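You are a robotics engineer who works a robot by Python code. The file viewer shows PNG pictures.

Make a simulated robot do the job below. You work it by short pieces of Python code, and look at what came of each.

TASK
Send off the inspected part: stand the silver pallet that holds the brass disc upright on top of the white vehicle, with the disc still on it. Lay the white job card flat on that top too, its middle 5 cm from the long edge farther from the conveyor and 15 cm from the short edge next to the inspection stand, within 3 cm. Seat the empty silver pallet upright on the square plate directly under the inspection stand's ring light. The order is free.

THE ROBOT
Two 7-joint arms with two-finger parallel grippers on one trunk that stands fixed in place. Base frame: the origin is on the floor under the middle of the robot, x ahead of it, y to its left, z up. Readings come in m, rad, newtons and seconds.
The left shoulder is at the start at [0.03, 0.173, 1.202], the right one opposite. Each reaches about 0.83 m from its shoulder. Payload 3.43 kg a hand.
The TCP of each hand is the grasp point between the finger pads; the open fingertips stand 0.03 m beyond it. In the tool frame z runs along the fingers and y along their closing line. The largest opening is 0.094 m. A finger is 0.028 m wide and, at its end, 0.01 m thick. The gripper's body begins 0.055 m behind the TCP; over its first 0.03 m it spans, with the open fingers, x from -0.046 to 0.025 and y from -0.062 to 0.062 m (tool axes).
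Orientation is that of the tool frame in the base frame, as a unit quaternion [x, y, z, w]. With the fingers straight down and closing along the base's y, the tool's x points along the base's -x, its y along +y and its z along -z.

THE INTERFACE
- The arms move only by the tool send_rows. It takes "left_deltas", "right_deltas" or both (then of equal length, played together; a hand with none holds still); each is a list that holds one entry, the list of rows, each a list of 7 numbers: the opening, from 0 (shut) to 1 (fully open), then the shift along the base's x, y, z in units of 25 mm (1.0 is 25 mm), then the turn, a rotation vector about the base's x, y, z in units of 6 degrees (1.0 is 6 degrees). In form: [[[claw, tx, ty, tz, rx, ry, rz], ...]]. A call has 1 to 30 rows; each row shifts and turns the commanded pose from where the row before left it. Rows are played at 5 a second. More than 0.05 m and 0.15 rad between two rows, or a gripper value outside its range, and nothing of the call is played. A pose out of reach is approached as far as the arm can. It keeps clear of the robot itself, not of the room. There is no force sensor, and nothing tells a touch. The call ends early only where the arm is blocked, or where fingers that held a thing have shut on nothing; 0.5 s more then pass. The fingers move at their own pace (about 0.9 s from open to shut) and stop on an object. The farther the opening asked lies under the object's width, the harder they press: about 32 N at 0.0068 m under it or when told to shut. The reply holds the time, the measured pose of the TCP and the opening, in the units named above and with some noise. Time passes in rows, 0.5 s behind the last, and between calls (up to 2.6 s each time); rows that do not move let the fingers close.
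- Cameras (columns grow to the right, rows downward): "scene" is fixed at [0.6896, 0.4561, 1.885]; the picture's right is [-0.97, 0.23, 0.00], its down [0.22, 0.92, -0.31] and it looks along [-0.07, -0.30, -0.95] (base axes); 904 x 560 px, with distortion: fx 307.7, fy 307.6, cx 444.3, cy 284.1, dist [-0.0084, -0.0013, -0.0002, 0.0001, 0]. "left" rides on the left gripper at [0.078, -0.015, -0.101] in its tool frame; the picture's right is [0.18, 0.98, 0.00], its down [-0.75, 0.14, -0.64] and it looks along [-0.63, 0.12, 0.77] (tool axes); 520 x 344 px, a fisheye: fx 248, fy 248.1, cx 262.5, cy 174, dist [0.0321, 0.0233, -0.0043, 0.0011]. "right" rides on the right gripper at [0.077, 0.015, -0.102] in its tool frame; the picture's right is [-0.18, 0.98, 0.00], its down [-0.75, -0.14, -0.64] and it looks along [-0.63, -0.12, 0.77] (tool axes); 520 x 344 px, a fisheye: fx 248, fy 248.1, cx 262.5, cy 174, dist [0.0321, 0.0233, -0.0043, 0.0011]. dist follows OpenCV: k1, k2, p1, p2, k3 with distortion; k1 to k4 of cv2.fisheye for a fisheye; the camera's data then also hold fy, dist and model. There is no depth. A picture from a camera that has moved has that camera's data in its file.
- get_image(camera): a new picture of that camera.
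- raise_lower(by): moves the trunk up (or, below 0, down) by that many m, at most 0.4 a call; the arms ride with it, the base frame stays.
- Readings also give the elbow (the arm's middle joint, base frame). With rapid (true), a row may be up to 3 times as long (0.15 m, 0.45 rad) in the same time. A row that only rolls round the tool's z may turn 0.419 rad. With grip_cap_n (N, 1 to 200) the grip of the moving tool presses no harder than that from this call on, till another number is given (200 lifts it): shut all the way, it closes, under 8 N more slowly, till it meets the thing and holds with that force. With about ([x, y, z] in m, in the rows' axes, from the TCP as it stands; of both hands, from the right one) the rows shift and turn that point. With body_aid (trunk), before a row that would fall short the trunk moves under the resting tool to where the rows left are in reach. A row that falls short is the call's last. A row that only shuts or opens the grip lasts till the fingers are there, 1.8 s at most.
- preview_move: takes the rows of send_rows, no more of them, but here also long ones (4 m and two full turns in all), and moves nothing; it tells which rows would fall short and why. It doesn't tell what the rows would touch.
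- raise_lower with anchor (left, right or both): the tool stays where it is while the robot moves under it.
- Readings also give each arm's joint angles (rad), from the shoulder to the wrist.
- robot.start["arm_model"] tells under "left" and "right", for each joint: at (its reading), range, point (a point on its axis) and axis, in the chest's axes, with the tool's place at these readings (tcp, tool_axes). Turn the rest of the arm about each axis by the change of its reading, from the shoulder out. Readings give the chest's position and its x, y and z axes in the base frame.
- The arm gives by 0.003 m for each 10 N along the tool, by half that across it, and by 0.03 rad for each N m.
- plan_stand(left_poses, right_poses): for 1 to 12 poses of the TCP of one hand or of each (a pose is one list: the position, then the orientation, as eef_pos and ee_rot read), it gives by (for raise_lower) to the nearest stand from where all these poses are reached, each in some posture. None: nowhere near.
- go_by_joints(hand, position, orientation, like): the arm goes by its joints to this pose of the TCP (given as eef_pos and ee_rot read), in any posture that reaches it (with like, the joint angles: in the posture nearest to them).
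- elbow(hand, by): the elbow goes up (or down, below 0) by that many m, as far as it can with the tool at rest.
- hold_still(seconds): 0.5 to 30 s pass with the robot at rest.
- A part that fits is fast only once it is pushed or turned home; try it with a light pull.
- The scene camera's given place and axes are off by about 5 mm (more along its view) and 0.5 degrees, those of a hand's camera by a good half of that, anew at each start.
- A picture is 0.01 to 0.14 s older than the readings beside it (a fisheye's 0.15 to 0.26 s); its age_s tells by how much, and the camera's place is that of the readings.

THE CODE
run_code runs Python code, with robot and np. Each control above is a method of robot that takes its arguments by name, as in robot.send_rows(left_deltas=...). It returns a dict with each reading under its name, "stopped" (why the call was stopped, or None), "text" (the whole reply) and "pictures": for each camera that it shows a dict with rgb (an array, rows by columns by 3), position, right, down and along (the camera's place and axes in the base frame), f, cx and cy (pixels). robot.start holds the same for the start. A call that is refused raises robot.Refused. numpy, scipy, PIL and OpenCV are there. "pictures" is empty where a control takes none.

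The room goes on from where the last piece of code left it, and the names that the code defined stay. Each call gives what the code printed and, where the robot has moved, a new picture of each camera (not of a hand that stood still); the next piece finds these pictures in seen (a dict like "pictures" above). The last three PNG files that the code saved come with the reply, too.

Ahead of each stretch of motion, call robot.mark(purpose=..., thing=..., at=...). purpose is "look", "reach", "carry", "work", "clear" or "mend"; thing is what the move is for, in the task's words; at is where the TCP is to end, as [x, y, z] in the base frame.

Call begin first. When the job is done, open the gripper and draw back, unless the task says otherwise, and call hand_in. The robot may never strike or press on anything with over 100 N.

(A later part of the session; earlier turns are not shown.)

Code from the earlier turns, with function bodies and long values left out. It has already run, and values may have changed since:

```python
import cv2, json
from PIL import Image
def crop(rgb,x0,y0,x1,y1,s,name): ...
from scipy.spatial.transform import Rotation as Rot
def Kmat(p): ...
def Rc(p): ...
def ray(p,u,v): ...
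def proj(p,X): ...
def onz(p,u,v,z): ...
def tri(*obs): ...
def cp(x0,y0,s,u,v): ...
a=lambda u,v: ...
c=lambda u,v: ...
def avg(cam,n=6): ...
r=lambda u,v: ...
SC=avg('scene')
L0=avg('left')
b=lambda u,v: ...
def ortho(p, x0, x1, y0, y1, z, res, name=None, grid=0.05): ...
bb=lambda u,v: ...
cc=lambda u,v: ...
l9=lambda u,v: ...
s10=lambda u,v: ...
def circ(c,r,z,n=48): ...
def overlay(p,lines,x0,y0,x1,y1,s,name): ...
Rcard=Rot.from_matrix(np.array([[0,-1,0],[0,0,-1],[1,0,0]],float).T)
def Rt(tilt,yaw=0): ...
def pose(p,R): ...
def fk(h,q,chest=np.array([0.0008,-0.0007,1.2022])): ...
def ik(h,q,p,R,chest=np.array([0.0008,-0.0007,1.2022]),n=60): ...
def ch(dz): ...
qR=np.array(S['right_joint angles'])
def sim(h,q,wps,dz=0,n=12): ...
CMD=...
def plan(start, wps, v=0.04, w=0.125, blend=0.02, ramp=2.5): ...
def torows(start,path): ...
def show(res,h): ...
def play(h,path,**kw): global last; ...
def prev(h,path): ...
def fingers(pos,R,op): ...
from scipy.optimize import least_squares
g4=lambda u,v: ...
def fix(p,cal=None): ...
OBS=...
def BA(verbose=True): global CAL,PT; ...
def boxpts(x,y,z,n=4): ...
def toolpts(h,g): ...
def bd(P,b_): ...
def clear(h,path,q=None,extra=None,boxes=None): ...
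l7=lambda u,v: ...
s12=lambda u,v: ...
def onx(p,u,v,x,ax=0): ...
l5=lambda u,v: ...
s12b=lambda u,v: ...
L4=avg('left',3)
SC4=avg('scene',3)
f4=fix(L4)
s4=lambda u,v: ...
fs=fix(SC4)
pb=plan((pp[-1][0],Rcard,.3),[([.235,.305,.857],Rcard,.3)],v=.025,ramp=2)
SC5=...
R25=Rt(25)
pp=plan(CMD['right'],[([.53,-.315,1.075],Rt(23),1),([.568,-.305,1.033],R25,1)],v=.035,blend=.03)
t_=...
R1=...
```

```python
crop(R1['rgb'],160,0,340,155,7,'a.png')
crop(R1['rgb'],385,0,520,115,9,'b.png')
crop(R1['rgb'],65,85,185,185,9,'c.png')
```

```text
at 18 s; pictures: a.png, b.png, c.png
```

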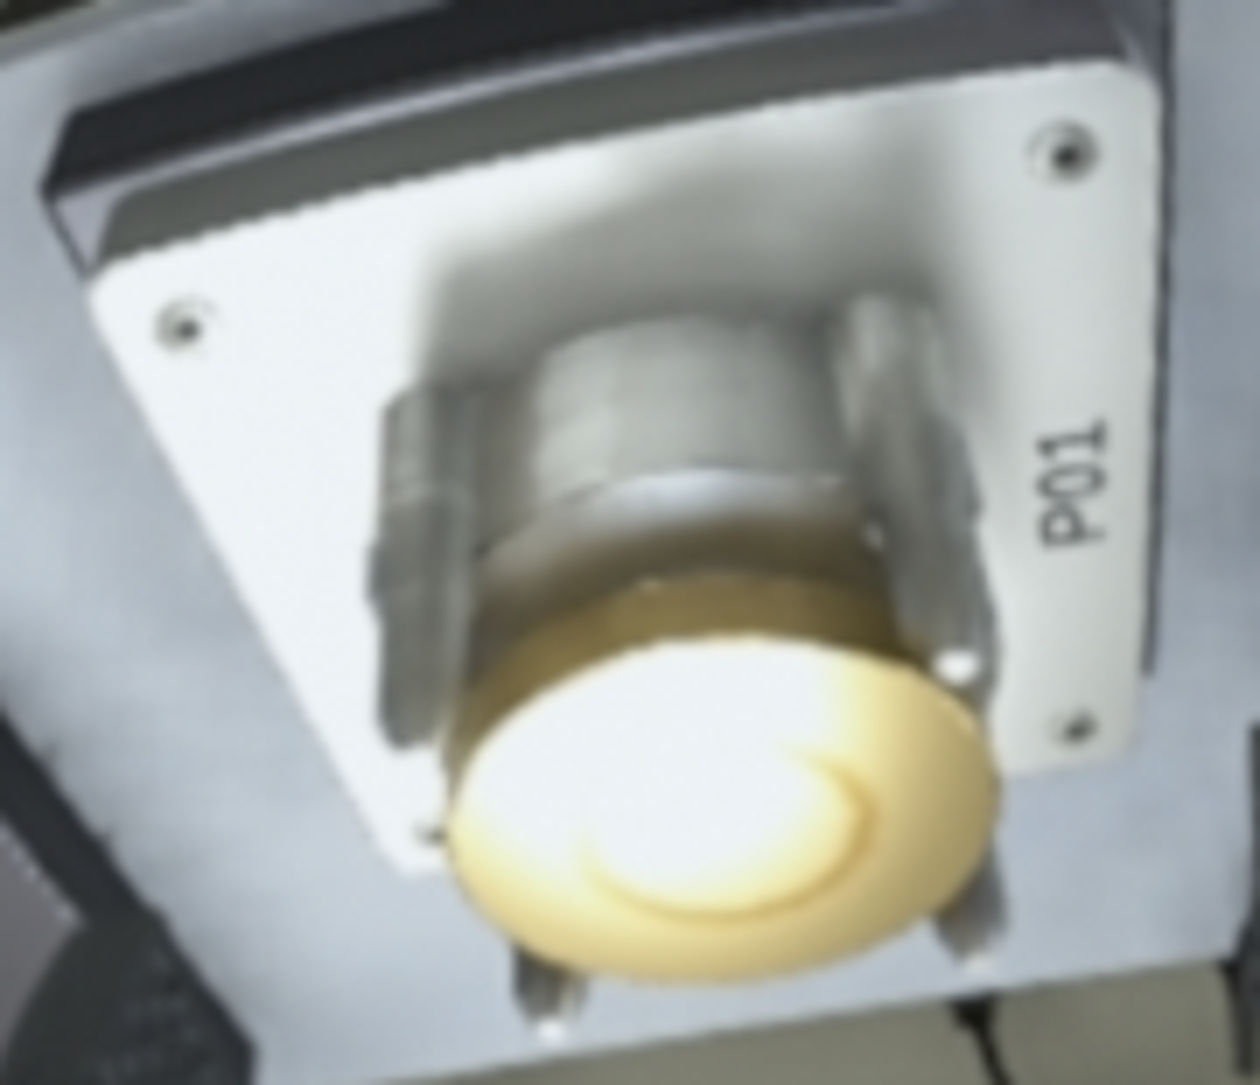

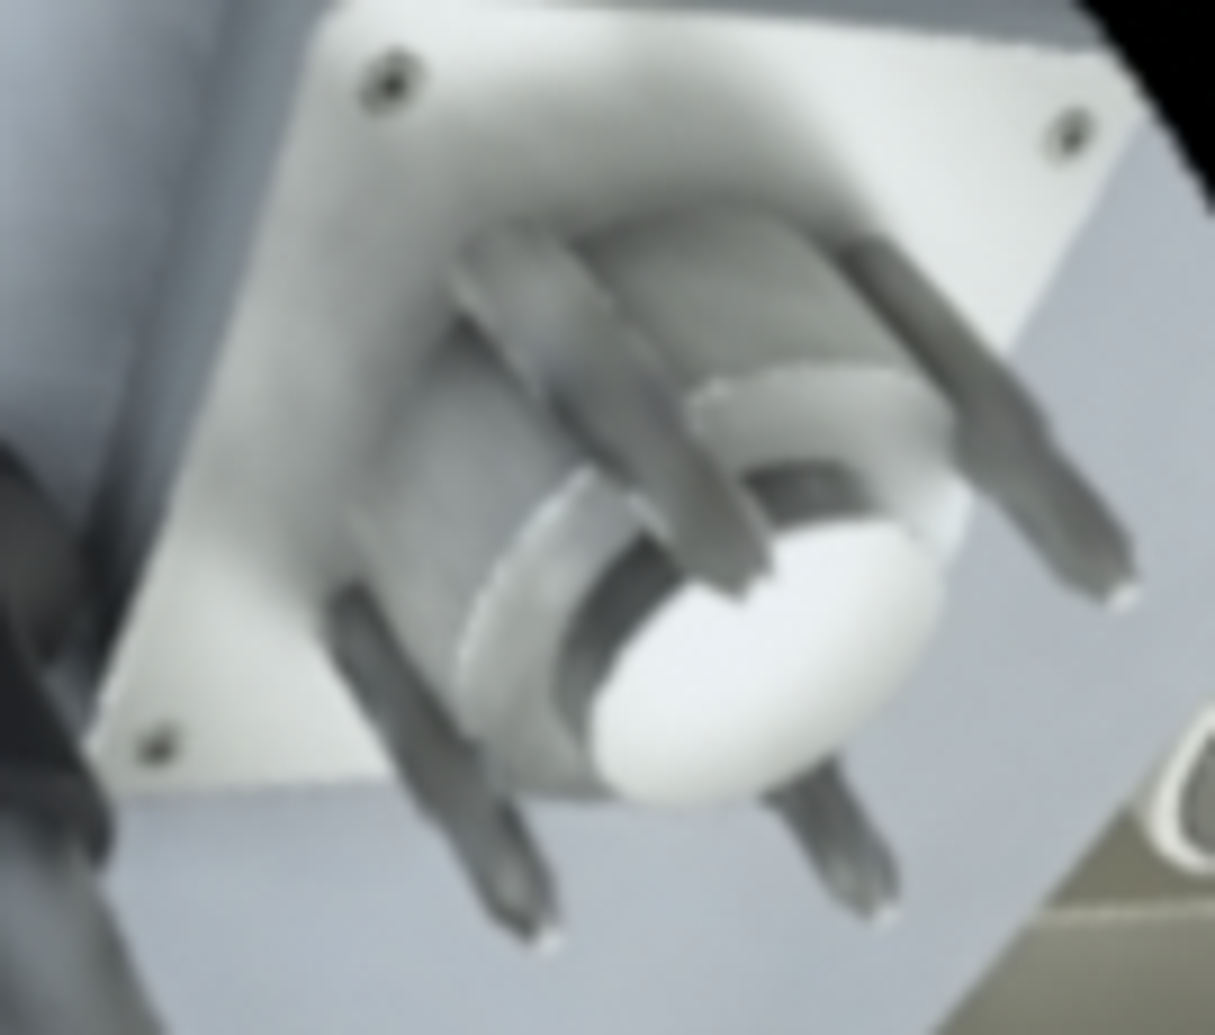

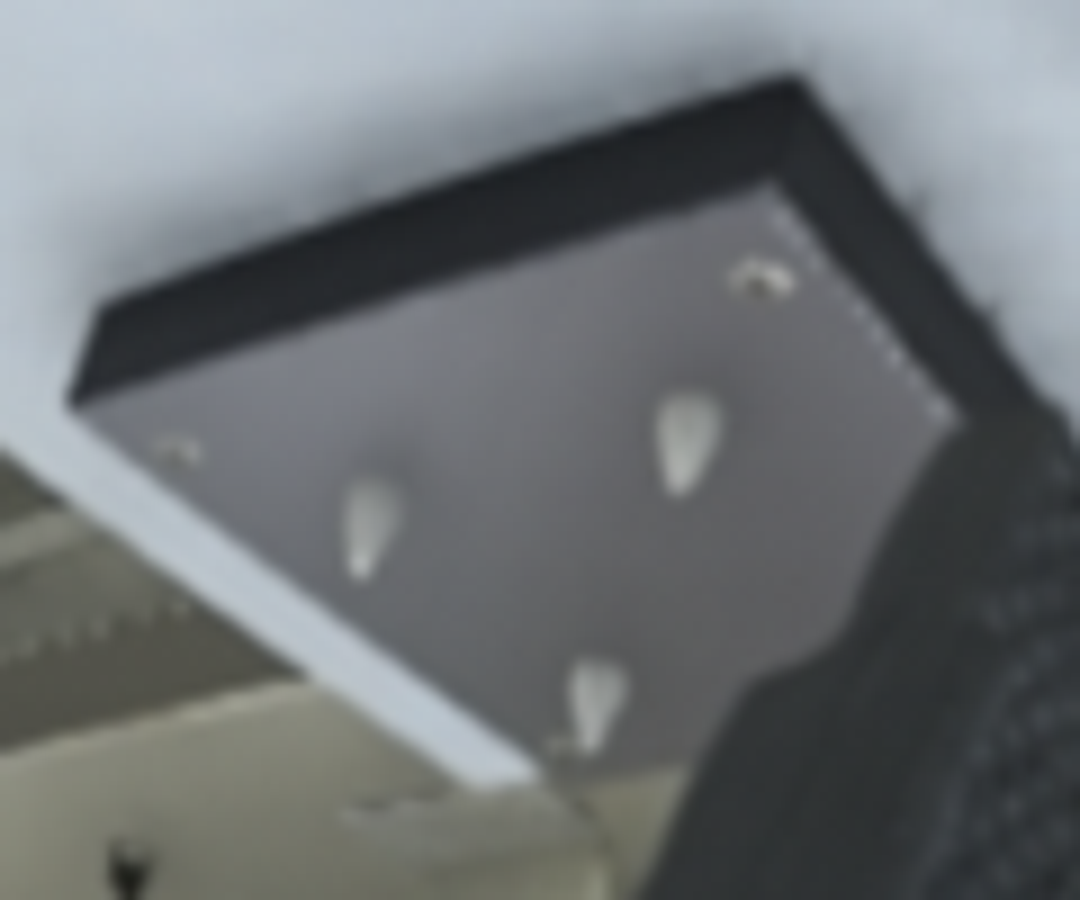

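```python
r7=lambda u,v:cp(160,0,7,u,v); r9=lambda u,v:cp(385,0,9,u,v); r9c=lambda u,v:cp(65,85,9,u,v)
OBS['dh_np'].append((R1,*r7(1067,155)));OBS['dh_nm'].append((R1,*r7(187,328)))
OBS['dh_fp']=[(R1,*r7(1077,728)),(L0,*l9(184,600))]
OBS['eh_nm'].append((R1,*r9(393,83)));OBS['eh_np'].append((R1,*r9(1072,135)))
OBS['eh_fm']=[(R1,*r9(158,748)),(SC,*s10(270,801))]
OBS['pinB'].append((R1,*r9(1122,597)));OBS['pinC'].append((R1,*r9(884,912)))
OBS['pinA']=[(R1,*r9(758,593)),(L0,*l9(397,537))];OBS['pinD']=[(R1,*r9(546,938)),(L0,*l9(483,722))]
BA()
fr=fix(R1)
for z in (.914,.916,.918,.92):
    H=np.array([onz(fr,*r7(*q),z) for q in [(187,328),(1067,155),(1077,728),(435,833)]]);print(z,H.mean(0),np.linalg.norm(H-np.roll(H,1,0),axis=1),(H-H.mean(0))[:,:2].ravel())
for z in (.894,.896,.898):
    H=np.array([onz(fr,*r9(*q),z) for q in [(158,748),(393,83),(1072,135)]]);print(z,(H[0]+H[2])/2,H[0]-H[1],H[2]-H[1])
```

```text
[[ 0.0017  0.0053 -0.003  -0.004   0.0012  0.0031]
 [-0.0045  0.0058 -0.0026  0.0013  0.004   0.0012]
 [ 0.0001 -0.0009  0.0003 -0.0066  0.0054  0.0025]] [ 0.0136  0.0476  0.03    0.0248  0.0216  0.0392 -0.064 ] {'vx': 0.3325, 'vy': 0.1502, 'vy2': 0.7921, 'vz': 0.8542, 'sx': 0.5414, 'sz': 0.8784} [0.0015 0.0012 0.0029 0.0009 0.0015 0.0004]
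prior   [ 0.3  1.1 -0.3 -0.5  0.1  0.4 -1.5  1.9 -0.6  0.3  0.8  0.2  0.  -0.3  0.1 -1.3  1.1  0.5]
g   [-1.   2.   0.1]
Gleft   [ 1.1 -0.3 -0.5  0.6 -1.   0.1 -0.9  0.3 -0.3 -0.3  0.2  0.2  0.4  0.5 -0.2 -0.2]
Gright   [-0.3  0.2 -0.1 -0.5 -0.3  0.   0.3  0.6  0.1  0.1  0.2  0.3  0.1  0.1 -0.2 -0.6]
card [0.5306 0.0312 0.8813] [0.001  0.0006 0.0004] [-0.2  0.2  0.9 -0.9  1.3  0.7  0.1 -0.5]
eh_np [ 0.5685 -0.0389  0.8972] [0.0009 0.0008 0.0009] [-0.1  0.1  0.  -0.1 -0.2  0.3  0.1 -0.2]
eh_nm [ 0.5689 -0.1391  0.8972] [0.001  0.0008 0.0011] [-0.3 -0.3  0.1 -0.1  0.1 -0.1]
eh_fp [ 0.6687 -0.0392  0.897 ] [0.002  0.0019 0.0023] [ 0.  -0.9  0.5  0. ]
dh_np [ 0.5635 -0.255   0.9188] [0.0011 0.0005 0.0013] [-0.2  0.3 -0.2  0.4 -0.  -0.2]
dh_nm [ 0.5635 -0.3555  0.9185] [0.0012 0.0006 0.0016] [ 0.2 -0.1  0.1 -0.5  0.   0.3]
pinB [ 0.5916 -0.061   0.951 ] [0.001  0.0009 0.0009] [-0.2  2.1  0.1  0.1 -0.1 -0.9]
pinC [ 0.6468 -0.0611  0.9511] [0.0012 0.0009 0.0009] [ 0.1 -0.7  0.4  0.3 -0.2  0.2]
cardfar [0.6584 0.033  0.8814] [0.0016 0.0009 0.0006] [ 0.1  1.   0.6 -0.   0.1 -0.5]
card_fp [0.6575 0.1084 0.8817] [0.002  0.0012 0.0007] [ 0.4  0.5 -0.  -0.2]
card_np [0.5314 0.108  0.8813] [0.0017 0.0014 0.0005] [ 0.1  0.  -0.  -0. ]
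stand_fp [0.8015 0.102  0.8797] [0.002  0.0012 0.0009] [ 0.6  0.  -1.8  0.7 -1.1 -0.7  0.7  1.8]
dh_fp [ 0.6632 -0.2548  0.9194] [0.0018 0.0006 0.0014] [ 0.   0.1  0.  -0.2]
eh_fm [ 0.6698 -0.139   0.8967] [0.0017 0.0011 0.0014] [ 0.1 -0.2 -0.6 -0.3]
pinA [ 0.5915 -0.1166  0.9515] [0.0011 0.0009 0.0009] [ 0.   0.1  0.  -0.2]
pinD [ 0.6464 -0.1165  0.9512] [0.0013 0.0009 0.0009] [-0.  -0.1 -0.   0.2]
fixed   [ 0.5  0.1  0.6 -0.5  0.1 -0.1 -0.5 -0.3]
lines   [-0.1 -0.1  0.5  0.4 -0.3 -0.8  0.3  0.2  0.3 -0.2 -0.1 -0.3 -0.3 -0.2 -1.   0.7  0.4  0.1 -0.1  0.4 -0.4  0.6  0.2 -0.1  0.   0.2 -0.3  0.3  0.5 -0.8 -0.2
  0.5 -0.4]
0.914 [ 0.6179 -0.3056  0.914 ] [0.1029 0.1032 0.103  0.104 ] [-0.0517 -0.0515 -0.0513  0.0517  0.0517  0.0519  0.0512 -0.0521]
0.916 [ 0.616  -0.3055  0.916 ] [0.1017 0.102  0.1018 0.1028] [-0.0511 -0.0509 -0.0507  0.0511  0.0511  0.0513  0.0506 -0.0515]
0.918 [ 0.6142 -0.3053  0.918 ] [0.1006 0.1008 0.1007 0.1016] [-0.0505 -0.0503 -0.0501  0.0505  0.0506  0.0507  0.05   -0.0509]
0.92 [ 0.6124 -0.3051  0.92  ] [0.0994 0.0997 0.0995 0.1004] [-0.0499 -0.0498 -0.0495  0.0499  0.05    0.0502  0.0495 -0.0503]
0.894 [ 0.6217 -0.0859  0.894 ] [ 0.1021 -0.0003  0.    ] [-0.0002  0.1019  0.    ]
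0.896 [ 0.62   -0.0879  0.896 ] [ 0.1011 -0.0003  0.    ] [-0.0002  0.1009  0.    ]
0.898 [ 0.6183 -0.09    0.898 ] [ 0.1    -0.0003  0.    ] [-0.0002  0.0999  0.    ]
at 18 s; pictures: none, as the robot has not moved
```

```python
CD=np.array([.6133,-.3052,.919]);CE=np.array([.6186,-.0894,.8975])
def fitc(p,px,c_):
    f=lambda x:[np.linalg.norm(onz(p,*q,x[0])[:2]-c_[:2])-x[1] for q in px]
    s_=least_squares(f,[c_[2]+.03,.03]);return (s_.x-[c_[2],0]).round(4),np.round(s_.fun,4)
print('disc top',fitc(fr,[r7(*q) for q in [(450,840),(520,705),(740,634),(920,672),(1001,795),(930,918),(710,985),(520,945)]],CD))
print('boss top (empty)',fitc(fr,[r9(*q) for q in [(458,665),(500,555),(590,468),(700,395),(830,365),(900,372),(490,780),(580,803)]],CE))
print('upper (empty)',fitc(fr,[r9(*q) for q in [(592,730),(680,585),(860,518),(942,590),(840,740),(680,805)]],CE))
print('boss bottom',[np.linalg.norm(onz(fr,*r7(*q),.918)[:2]-CD[:2]).round(4) for q in [(700,315),(545,357)]])
print('plate corner',onz(fr,*r7(45,200),.900),onz(fr,*r7(70,115),.8785))
pl=[onz(fr,*r9c(*q),.900) for q in [(68,408),(773,180),(543,778)]];print(np.round(pl,4));cpl=(pl[1]+pl[2])/2
for base,tip in [((688,413),(680,495)),((372,500),(360,580)),((598,675),(590,752))]:
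    B=onz(fr,*r9c(*base),.9); o,d=ray(fr,*r9c(*tip)); t=((B-o)[:2]@d[:2])/(d[:2]@d[:2]); print((B-cpl).round(4),(o+t*d-cpl).round(4))
def palmodel(c_,R=Rot.identity(),disc=False):
    sq=lambda h,z:np.array([[h,h,z],[h,-h,z],[-h,-h,z],[-h,h,z],[h,h,z]])
    L=[sq(.06,-.001),sq(.06,-.019),circ([0,0],.035,-.001),circ([0,0],.035,.026)]+[circ([x,y],.003,0) for x in(-.05,.05) for y in(-.05,.05)]+[circ([x,y],.002,.054) for x in(-.0277,.0277) for y in(-.0277,.0277)]
    L+=[circ([0,0],.0325,.047),circ([0,0],.0325,.037)] if disc else [circ([0,0],.023,.037)]
    return [R.apply(l)+c_ for l in L]
overlay(fr,palmodel(CD,disc=True),160,0,340,155,7,'a.png')
overlay(fr,palmodel(CE),385,0,520,115,9,'b.png')
```

```text
disc top (array([0.049, 0.032]), array([-0.0006,  0.    ,  0.0002,  0.0002, -0.0003,  0.0003, -0.    ,  0.0002]))
boss top (empty) (array([0.0274, 0.0358]), array([-0.0002,  0.001 , -0.0003,  0.    , -0.0006, -0.0002,  0.0004, -0.0001]))
upper (empty) (array([0.0386, 0.0237]), array([-0.0006,  0.0006, -0.0004,  0.0005,  0.0001, -0.0003]))
boss bottom [np.float64(0.0357), np.float64(0.0354)]
plate corner [ 0.5512 -0.3715  0.9   ] [ 0.5511 -0.3722  0.8785]
[[ 0.6347 -0.5654  0.9   ]
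 [ 0.6342 -0.4331  0.9   ]
 [ 0.7664 -0.5697  0.9   ]]
[-0.0262  0.0294  0.    ] [-0.0255  0.0303  0.014 ]
[-0.0257 -0.0334  0.    ] [-0.0248 -0.0325  0.0143]
[ 0.0355 -0.0319  0.    ] [ 0.0361 -0.0312  0.0151]
at 18 s; pictures: a.png, b.png
```

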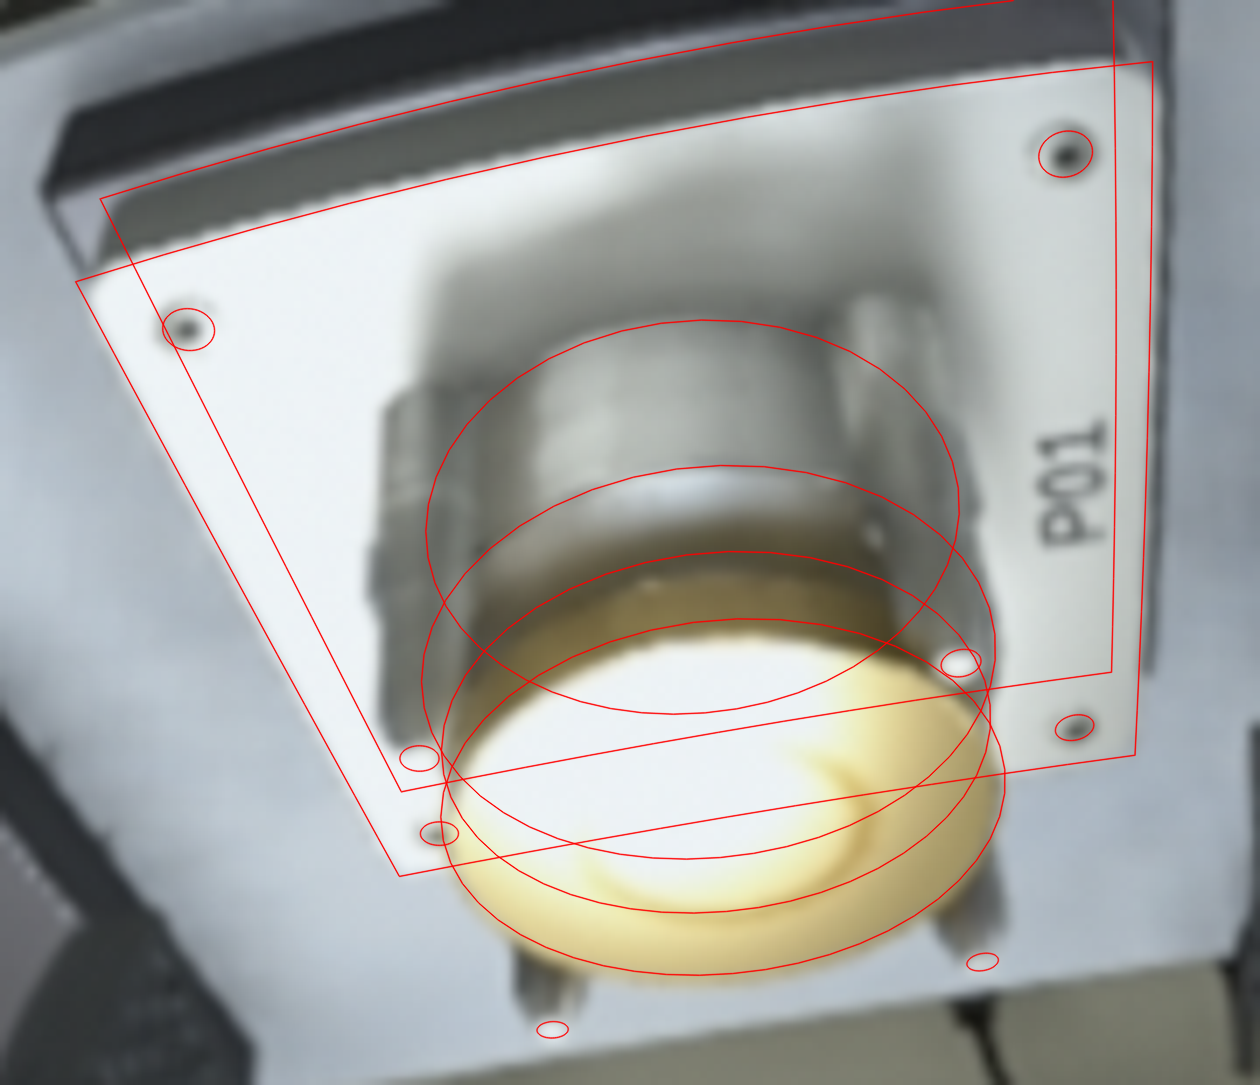

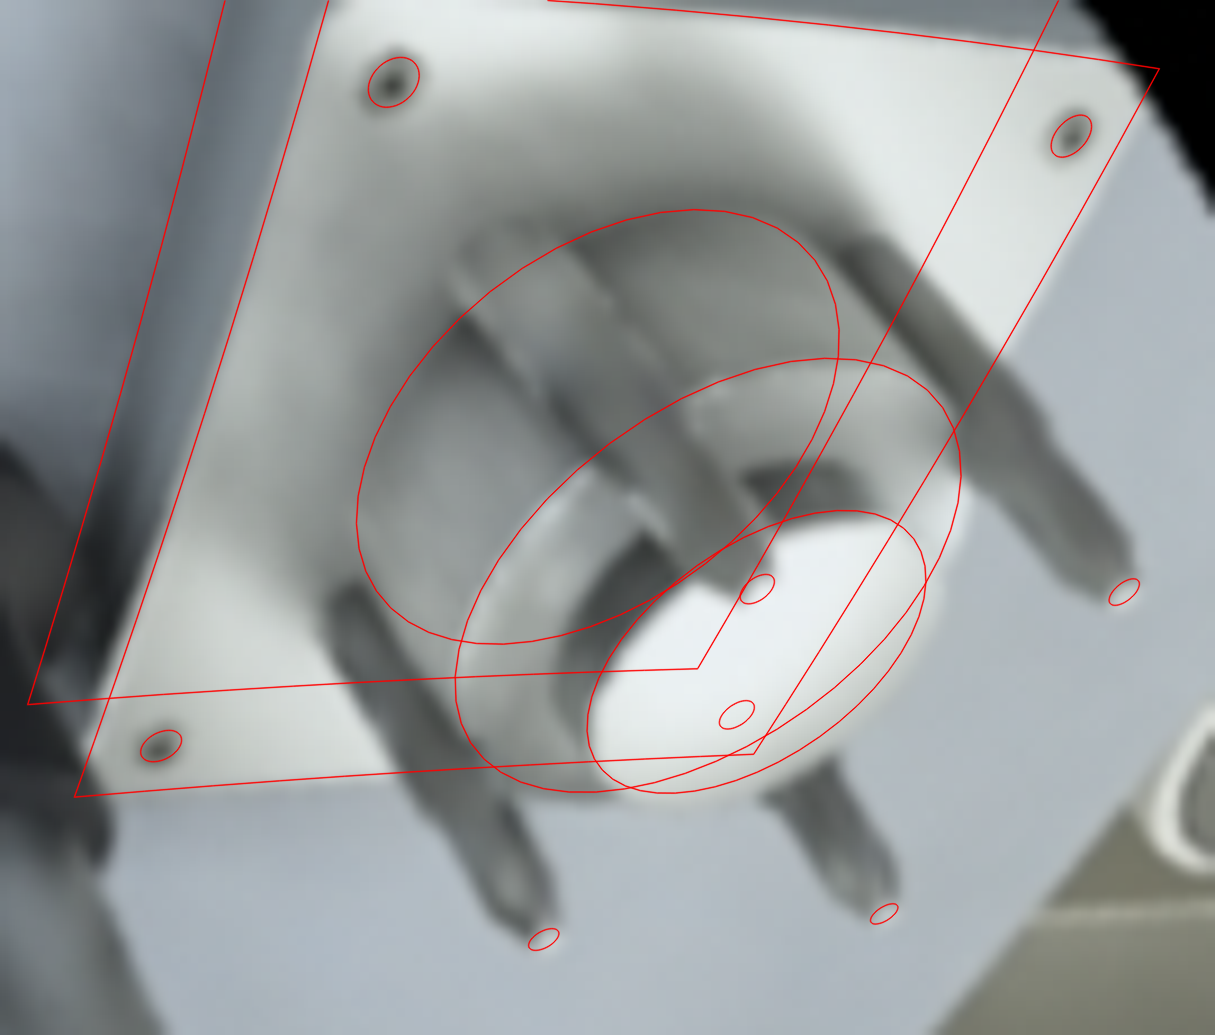

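```python
GO=np.array([-.0087,0,.0372])
tg=CD+GO+[-.0007,.0003,0]
robot.mark(purpose='reach',thing='silver pallet that holds the brass disc',at=list(tg))
pp=plan(CMD['right'],[(tg,R25,.96)],v=.02,ramp=2.5)
pp+=[(tg,R25,0.0)]
play('right',pp);stG1=last
R2=avg('right',3);R2['cam']='right'
overlay(fix(R2),palmodel(CD,disc=True),110,20,430,260,4,'a.png')
```

```text
right stopped None t 20.4 pos [0.6046, -0.3058, 0.9575] cmd [ 0.6039 -0.3049  0.9562] roterr deg [-0.06  0.04 -0.25] open 0.0715 q [0.243, 0.894, -0.07, 1.466, -0.475, 0.297, 0.073] elbow [0.294, -0.2978, 1.3454] chest [0.0008, -0.0009, 1.2023]
at 20 s; pictures: scene, right, a.png
```

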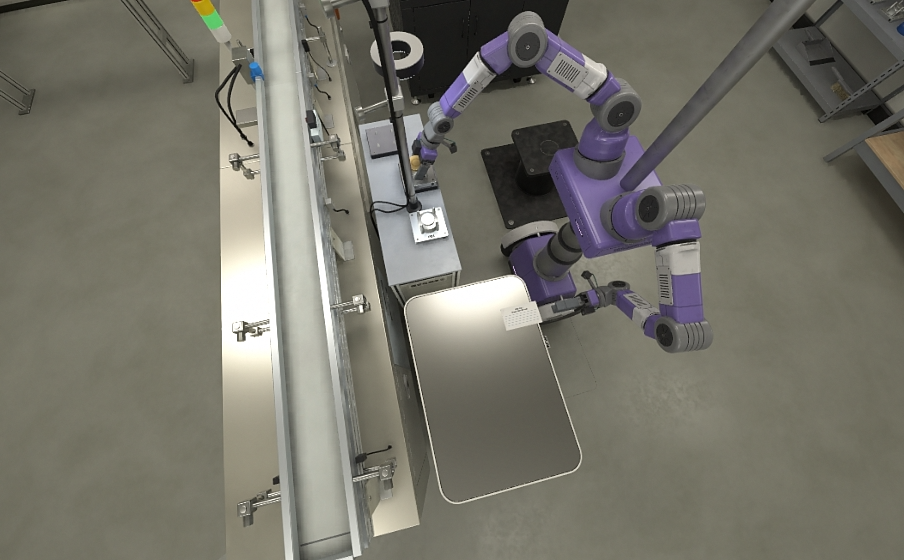

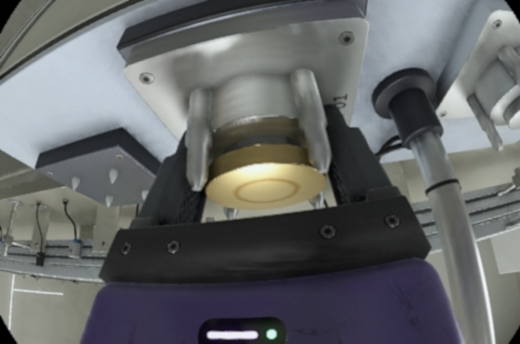

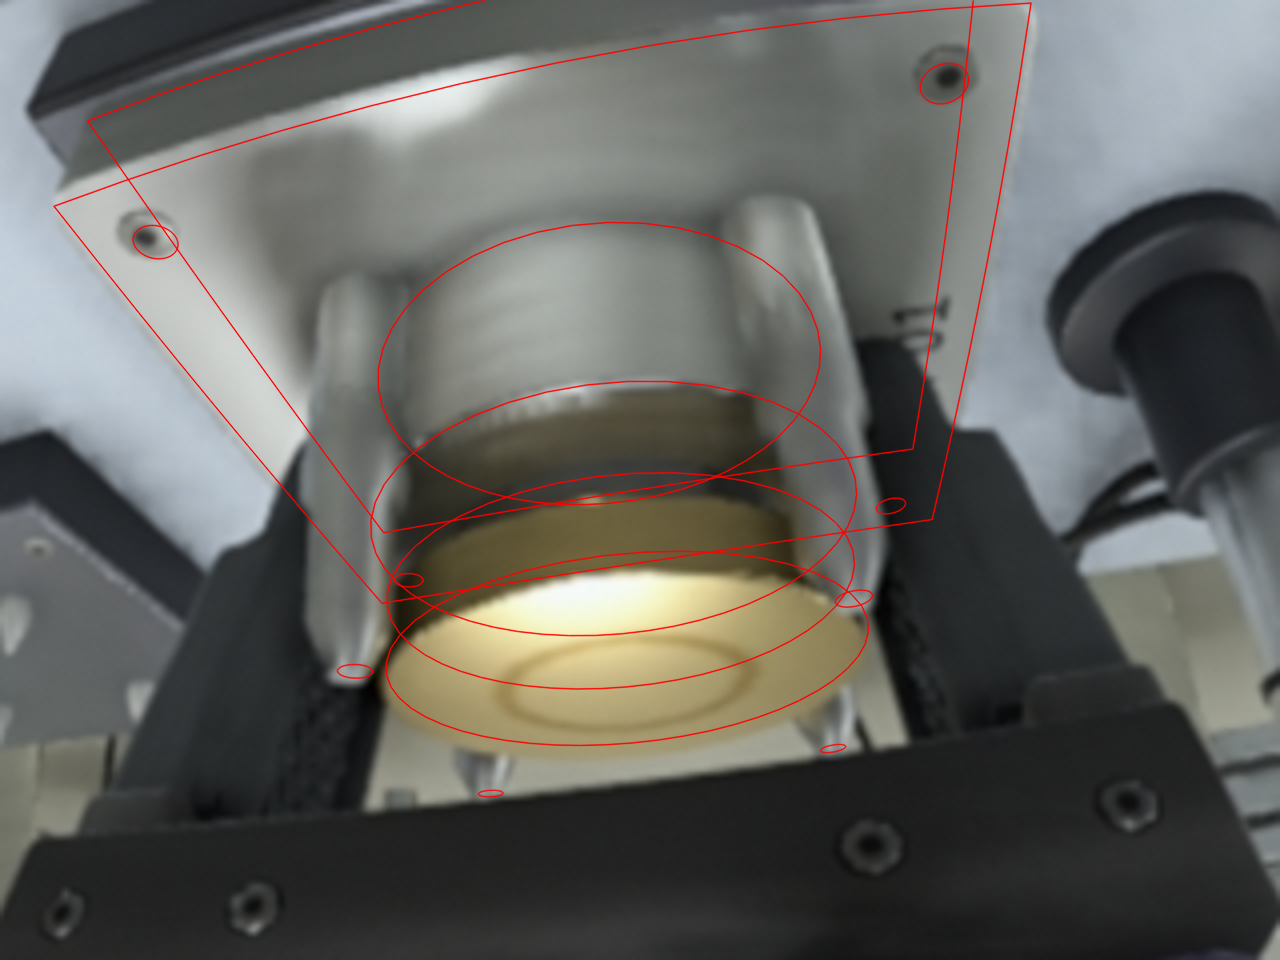

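```python
robot.mark(purpose='carry',thing='silver pallet that holds the brass disc',at=[.53,.245,.912])
pp=plan(CMD['right'],[(tg+[0,0,.038],R25,0)],v=.012,ramp=2.5)
play('right',pp)
R3=avg('right',3);R3['cam']='right';st3=last
crop(R3['rgb'],110,0,430,260,4,'a.png')
load=R25.inv().apply(boxpts((-.06,.06),(-.06,.06),(-.02,0),7)+CD-np.array(stG1['right_eef_pos']))
for yw,pe in ((0,[.525,.243]),(10,[.53,.247]),(20,[.537,.252])):
    pp=plan(CMD['right'],[([.52,-.295,1.01],R25,0),([.497,-.1,1.01],Rt(25,yw*.3),0),([pe[0]-.003,pe[1]-.02,.975],Rt(25,yw),0),([*pe,.928],Rt(25,yw),0)],v=.032,blend=.025,ramp=3)
    print(len(pp),prev('right',pp+[([*pe,.91],Rt(25,yw),0),([pe[0]-.03,pe[1],1.0],Rt(25,yw),1),([.575,-.09,1.01],R25,1),([.61,-.09,.935],R25,1)]))
    clear('right',pp,np.array(last['right_joint angles']),load)
```

```text
right stopped None t 21.9 pos [0.6034, -0.3045, 0.9954] cmd [ 0.6039 -0.3049  0.9942] roterr deg [-0.06 -0.07 -0.25] open 0.0716 q [0.229, 0.813, -0.052, 1.484, -0.463, 0.361, 0.065] elbow [0.2828, -0.2983, 1.3648] chest [0.0005, -0.0006, 1.2023]
24 every row is in reach
{'veh': (0.0125, 'load', 23), 'stand': (0.0438, 'load', 18), 'post': (0.0294, 'load', 2), 'ring': (0.0595, 'wrist', 0), 'epal': (0.0408, 'load', 14), 'epins': (0.0103, 'load', 7)} [-0.94  1.59 -0.49  0.89 -0.1   0.66  0.95]
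24 every row is in reach
{'veh': (0.0125, 'load', 23), 'stand': (0.0441, 'load', 18), 'post': (0.0294, 'load', 2), 'ring': (0.0595, 'wrist', 0), 'epal': (0.0426, 'load', 13), 'epins': (0.0073, 'load', 12)} [-0.88  1.55 -0.4   0.93 -0.18  0.59  0.79]
24 every row is in reach
{'veh': (0.0125, 'load', 23), 'stand': (0.0447, 'load', 18), 'post': (0.0294, 'load', 2), 'ring': (0.0595, 'wrist', 0), 'epal': (0.0424, 'load', 13), 'epins': (0.0012, 'load', 12)} [-0.81  1.53 -0.28  0.91 -0.27  0.56  0.61]
at 22 s; pictures: scene, right, a.png
```

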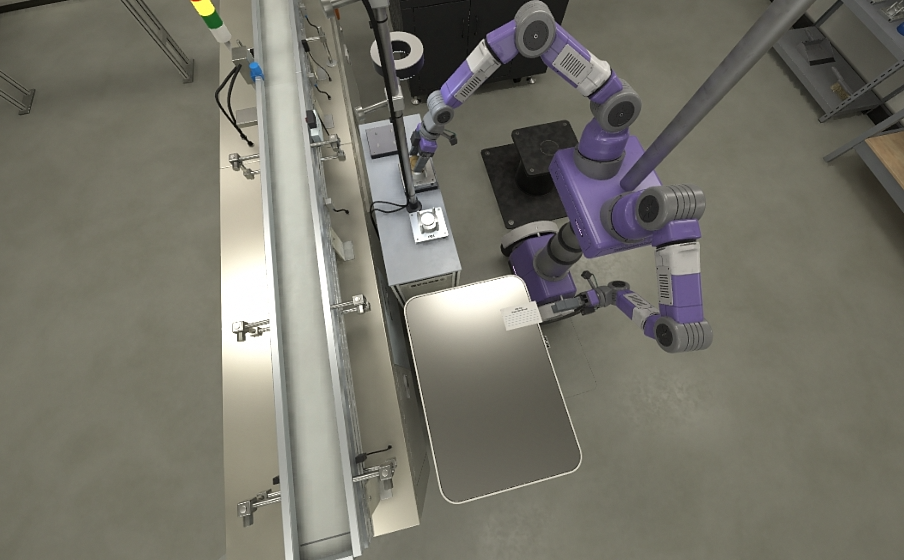

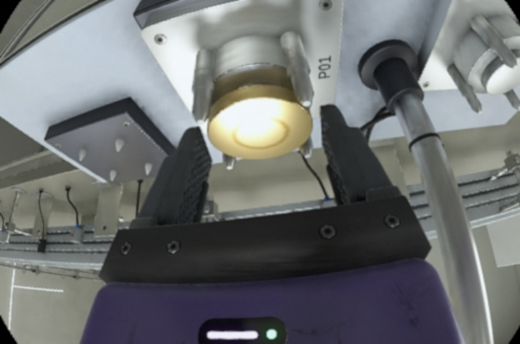

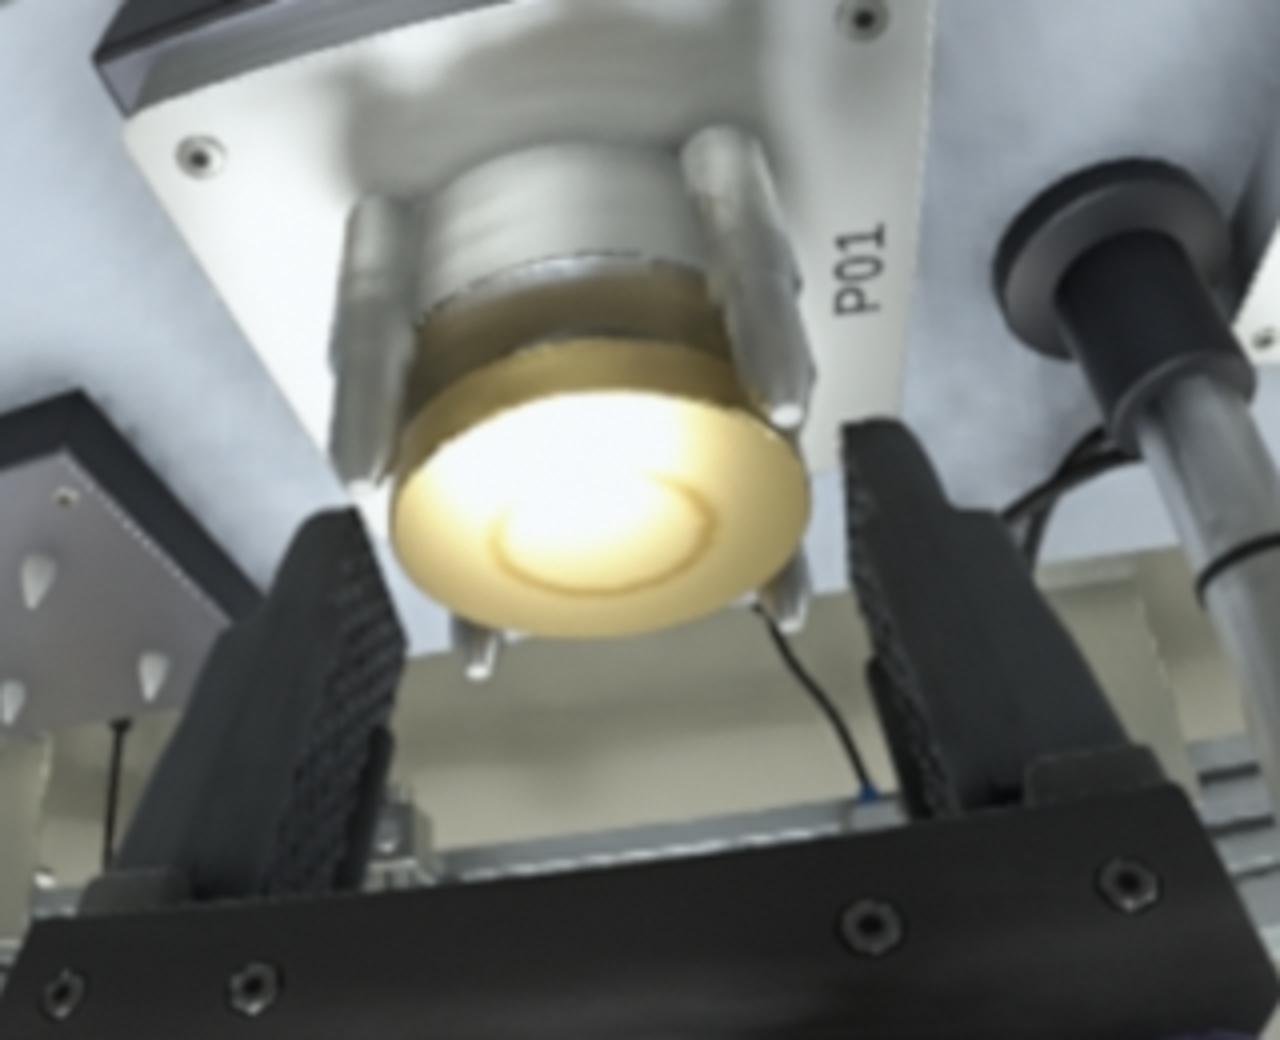

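```python
print(st3['text'])
R3b=avg('right',2);R3b['cam']='right'
overlay(fix(R3b),palmodel(CD,disc=True)+fingers(np.array(st3['right_eef_pos']),R25,.0716),110,0,430,260,4,'a.png')
SC6=avg('scene',3);SC6['cam']='scene'
crop(SC6['rgb'],385,115,465,215,10,'b.png')
print(np.abs(R3b['rgb'].astype(float)-R3['rgb']).mean())
crop(R2['rgb'],100,0,430,260,4,'c.png')
```

```text
clock: 21.9
left_eef_pos: [0.2324, 0.305, 0.8576]
left_ee_rot: [-0.499, 0.501, -0.501, 0.5]
left_opening: 0.0287
left_joint angles: [1.452, 1.436, -0.096, 2.108, -1.511, -1.7, 0.826]
left_elbow: [0.0662, 0.4774, 1.1002]
right_eef_pos: [0.6034, -0.3045, 0.9954]
right_ee_rot: [0.002, 0.976, -0.001, 0.217]
right_opening: 0.0716
right_joint angles: [0.229, 0.813, -0.052, 1.484, -0.463, 0.361, 0.065]
right_elbow: [0.2828, -0.2983, 1.3648]
right joints allow a turn about the tool's z of: [4.014, -3.491]
trunk travel left (down, up): [-0.319, 0.091]
chest position: [0.0005, -0.0006, 1.2023]
chest axes: [[1.0, 0.0, 0.0003], [0.0, 1.0, -0.0001], [-0.0003, 0.0001, 1.0]]
2.5553164132379247
at 22 s; pictures: a.png, b.png, c.png
```

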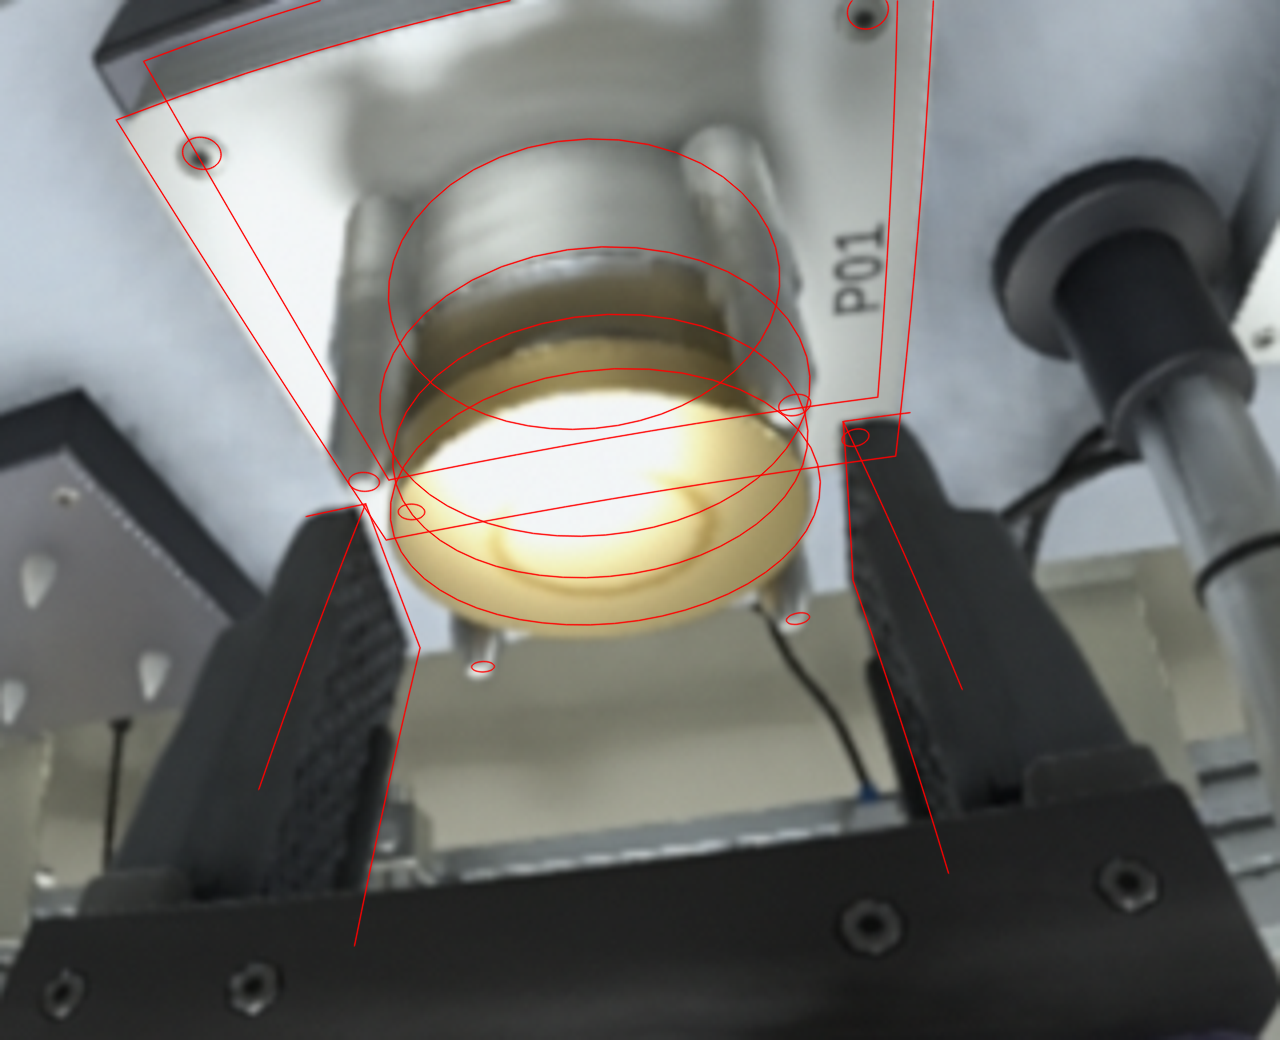

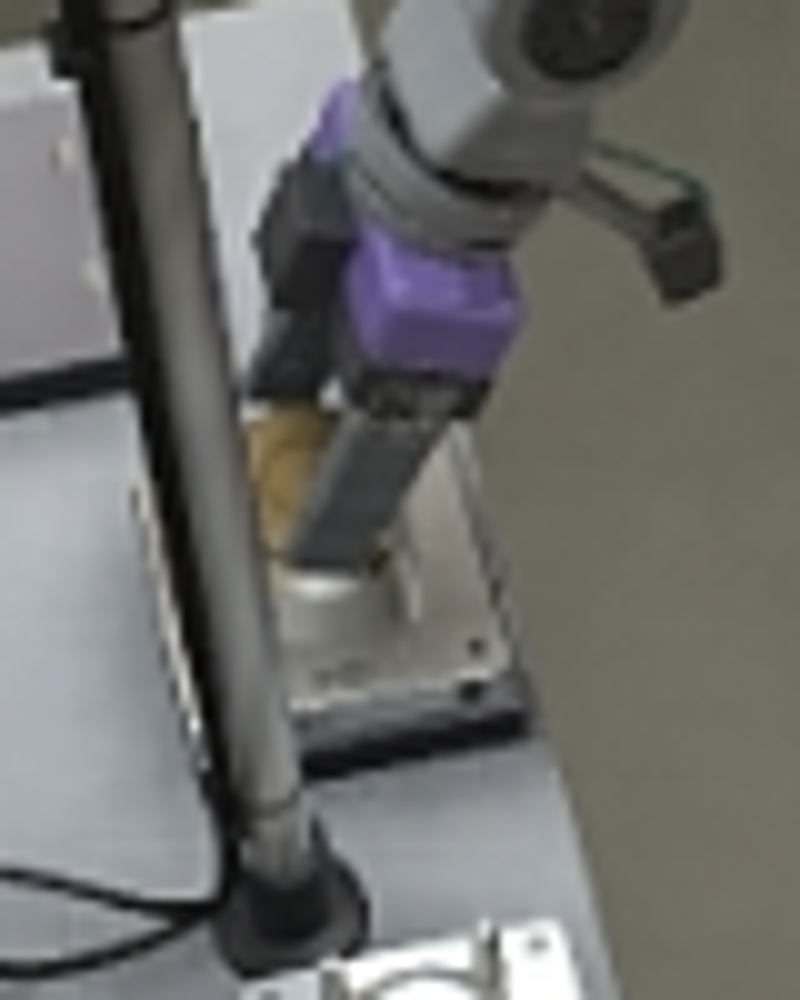

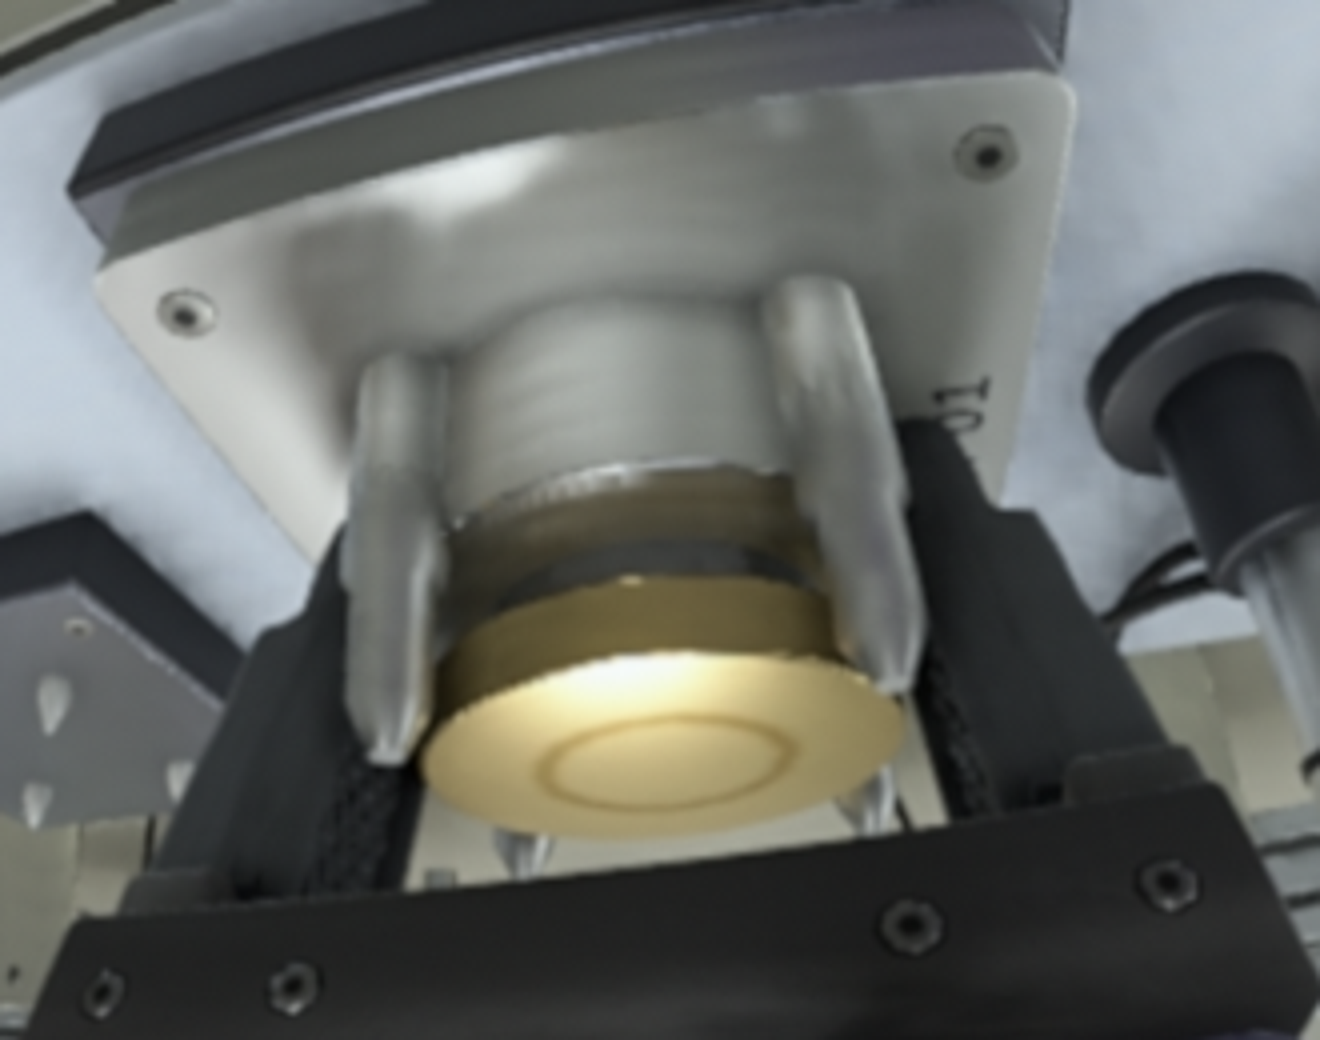

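```python
def dark(p,u,v,rad=2.2,sign=1):
    g=p['rgb'].astype(float).mean(2)*sign
    for _ in range(8):
        ys,xs=np.mgrid[-rad:rad+.01:.25,-rad:rad+.01:.25];m=xs**2+ys**2<=rad**2
        w=cv2.remap(g.astype(np.float32),(xs+u).astype(np.float32),(ys+v).astype(np.float32),cv2.INTER_CUBIC)
        w=np.maximum(np.median(w[m])-w,0)*m;u+=(w*xs).sum()/w.sum();v+=(w*ys).sum()/w.sum()
    return (u,v)
PM={'nm':[-.05,-.05,0],'np':[-.05,.05,0],'fp':[.05,.05,0],'fm':[.05,-.05,0],'A':[-.0277,-.0277,.054],'B':[-.0277,.0277,.054],'C':[.0277,.0277,.054],'D':[.0277,-.0277,.054]}
def pfit(p,obs,c0):
    f_=fix(p);M=np.array([PM[k] for k in obs]);U=np.array(list(obs.values()))
    s_=least_squares(lambda x:(proj(f_,Rot.from_rotvec(x[3:]).apply(M)+x[:3])-U).ravel(),np.r_[c0,0,0,0],x_scale=.01)
    print(s_.x[:3],np.degrees(s_.x[3:]).round(2),s_.fun.round(1));return s_.x
k2=lambda u,v:cp(100,0,4,u,v);k3=lambda u,v:cp(110,0,4,u,v)
o1={'nm':dark(R1,*r7(187,328)),'np':dark(R1,*r7(1067,155)),'fp':dark(R1,*r7(1077,728)),'B':r7(958,664),'C':r7(981,962),'D':r7(551,1030)}
o2={'nm':dark(R2,*k2(186,316)),'np':dark(R2,*k2(988,156)),'A':k2(387,760),'B':k2(890,689),'C':k2(868,832)}
o3={'nm':dark(R3,*k3(200,159)),'np':dark(R3,*k3(863,19)),'A':k3(364,491),'B':k3(788,415),'C':k3(792,627),'D':k3(479,674)}
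x1=pfit(R1,o1,CD);x2=pfit(R2,o2,CD);x3=pfit(R3,o3,CD)
print('spare screw',[onz(fix(p),*dark(p,*q,1.5),.9) for p,q in [(R1,r9c(760,288)),(R2,k2(77,629)),(R3,k3(65,498))]])
print('plate corner',[onz(fix(p),*q,.9) for p,q in [(R1,r7(45,200)),(R2,k2(68,193)),(R3,k3(94,62))]])
print('screws',[[onz(fix(p),*o[k],.919)[:2] for k in('nm','np')] for p,o in[(R1,o1),(R2,o2),(R3,o3)]])
Image.fromarray(np.concatenate([cv2.resize(p['rgb'][0:160,170:350],None,fx=4,fy=4,interpolation=cv2.INTER_CUBIC) for p in (SC5,SC6)],1)).save('a.png')
d_=np.abs(SC6['rgb'].astype(float)-SC5['rgb']).max(2);Image.fromarray(np.clip(d_*4,0,255).astype(np.uint8)).save('b.png')
```

```text
[ 0.6132 -0.3051  0.9193] [ 0.38 -0.06  0.18] [ 0.3 -0.1 -0.2 -0.3 -0.2 -0.1 -0.   0.1  0.1  0.3 -0.   0. ]
[ 0.6111 -0.3055  0.92  ] [ 0.4   1.03 -0.  ] [-0.3  0.5  0.3  0.5 -0.5 -0.4  0.2 -0.1  0.4 -0.4]
[ 0.6143 -0.306   0.9197] [-0.13 -0.04 -0.33] [ 0.1  0.3 -0.   0.3 -0.7 -0.1  0.6  0.   0.1 -0.4 -0.1 -0.2]
spare screw [array([ 0.6532, -0.4469,  0.9   ]), array([ 0.6525, -0.4484,  0.9   ]), array([ 0.6521, -0.4483,  0.9   ])]
plate corner [array([ 0.5512, -0.3715,  0.9   ]), array([ 0.5487, -0.3725,  0.9   ]), array([ 0.5502, -0.3729,  0.9   ])]
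screws [[array([ 0.5633, -0.3555]), array([ 0.5637, -0.2549])], [array([ 0.562 , -0.3562]), array([ 0.5625, -0.2548])], [array([ 0.5642, -0.3561]), array([ 0.5647, -0.2556])]]
at 22 s; pictures: a.png, b.png
```

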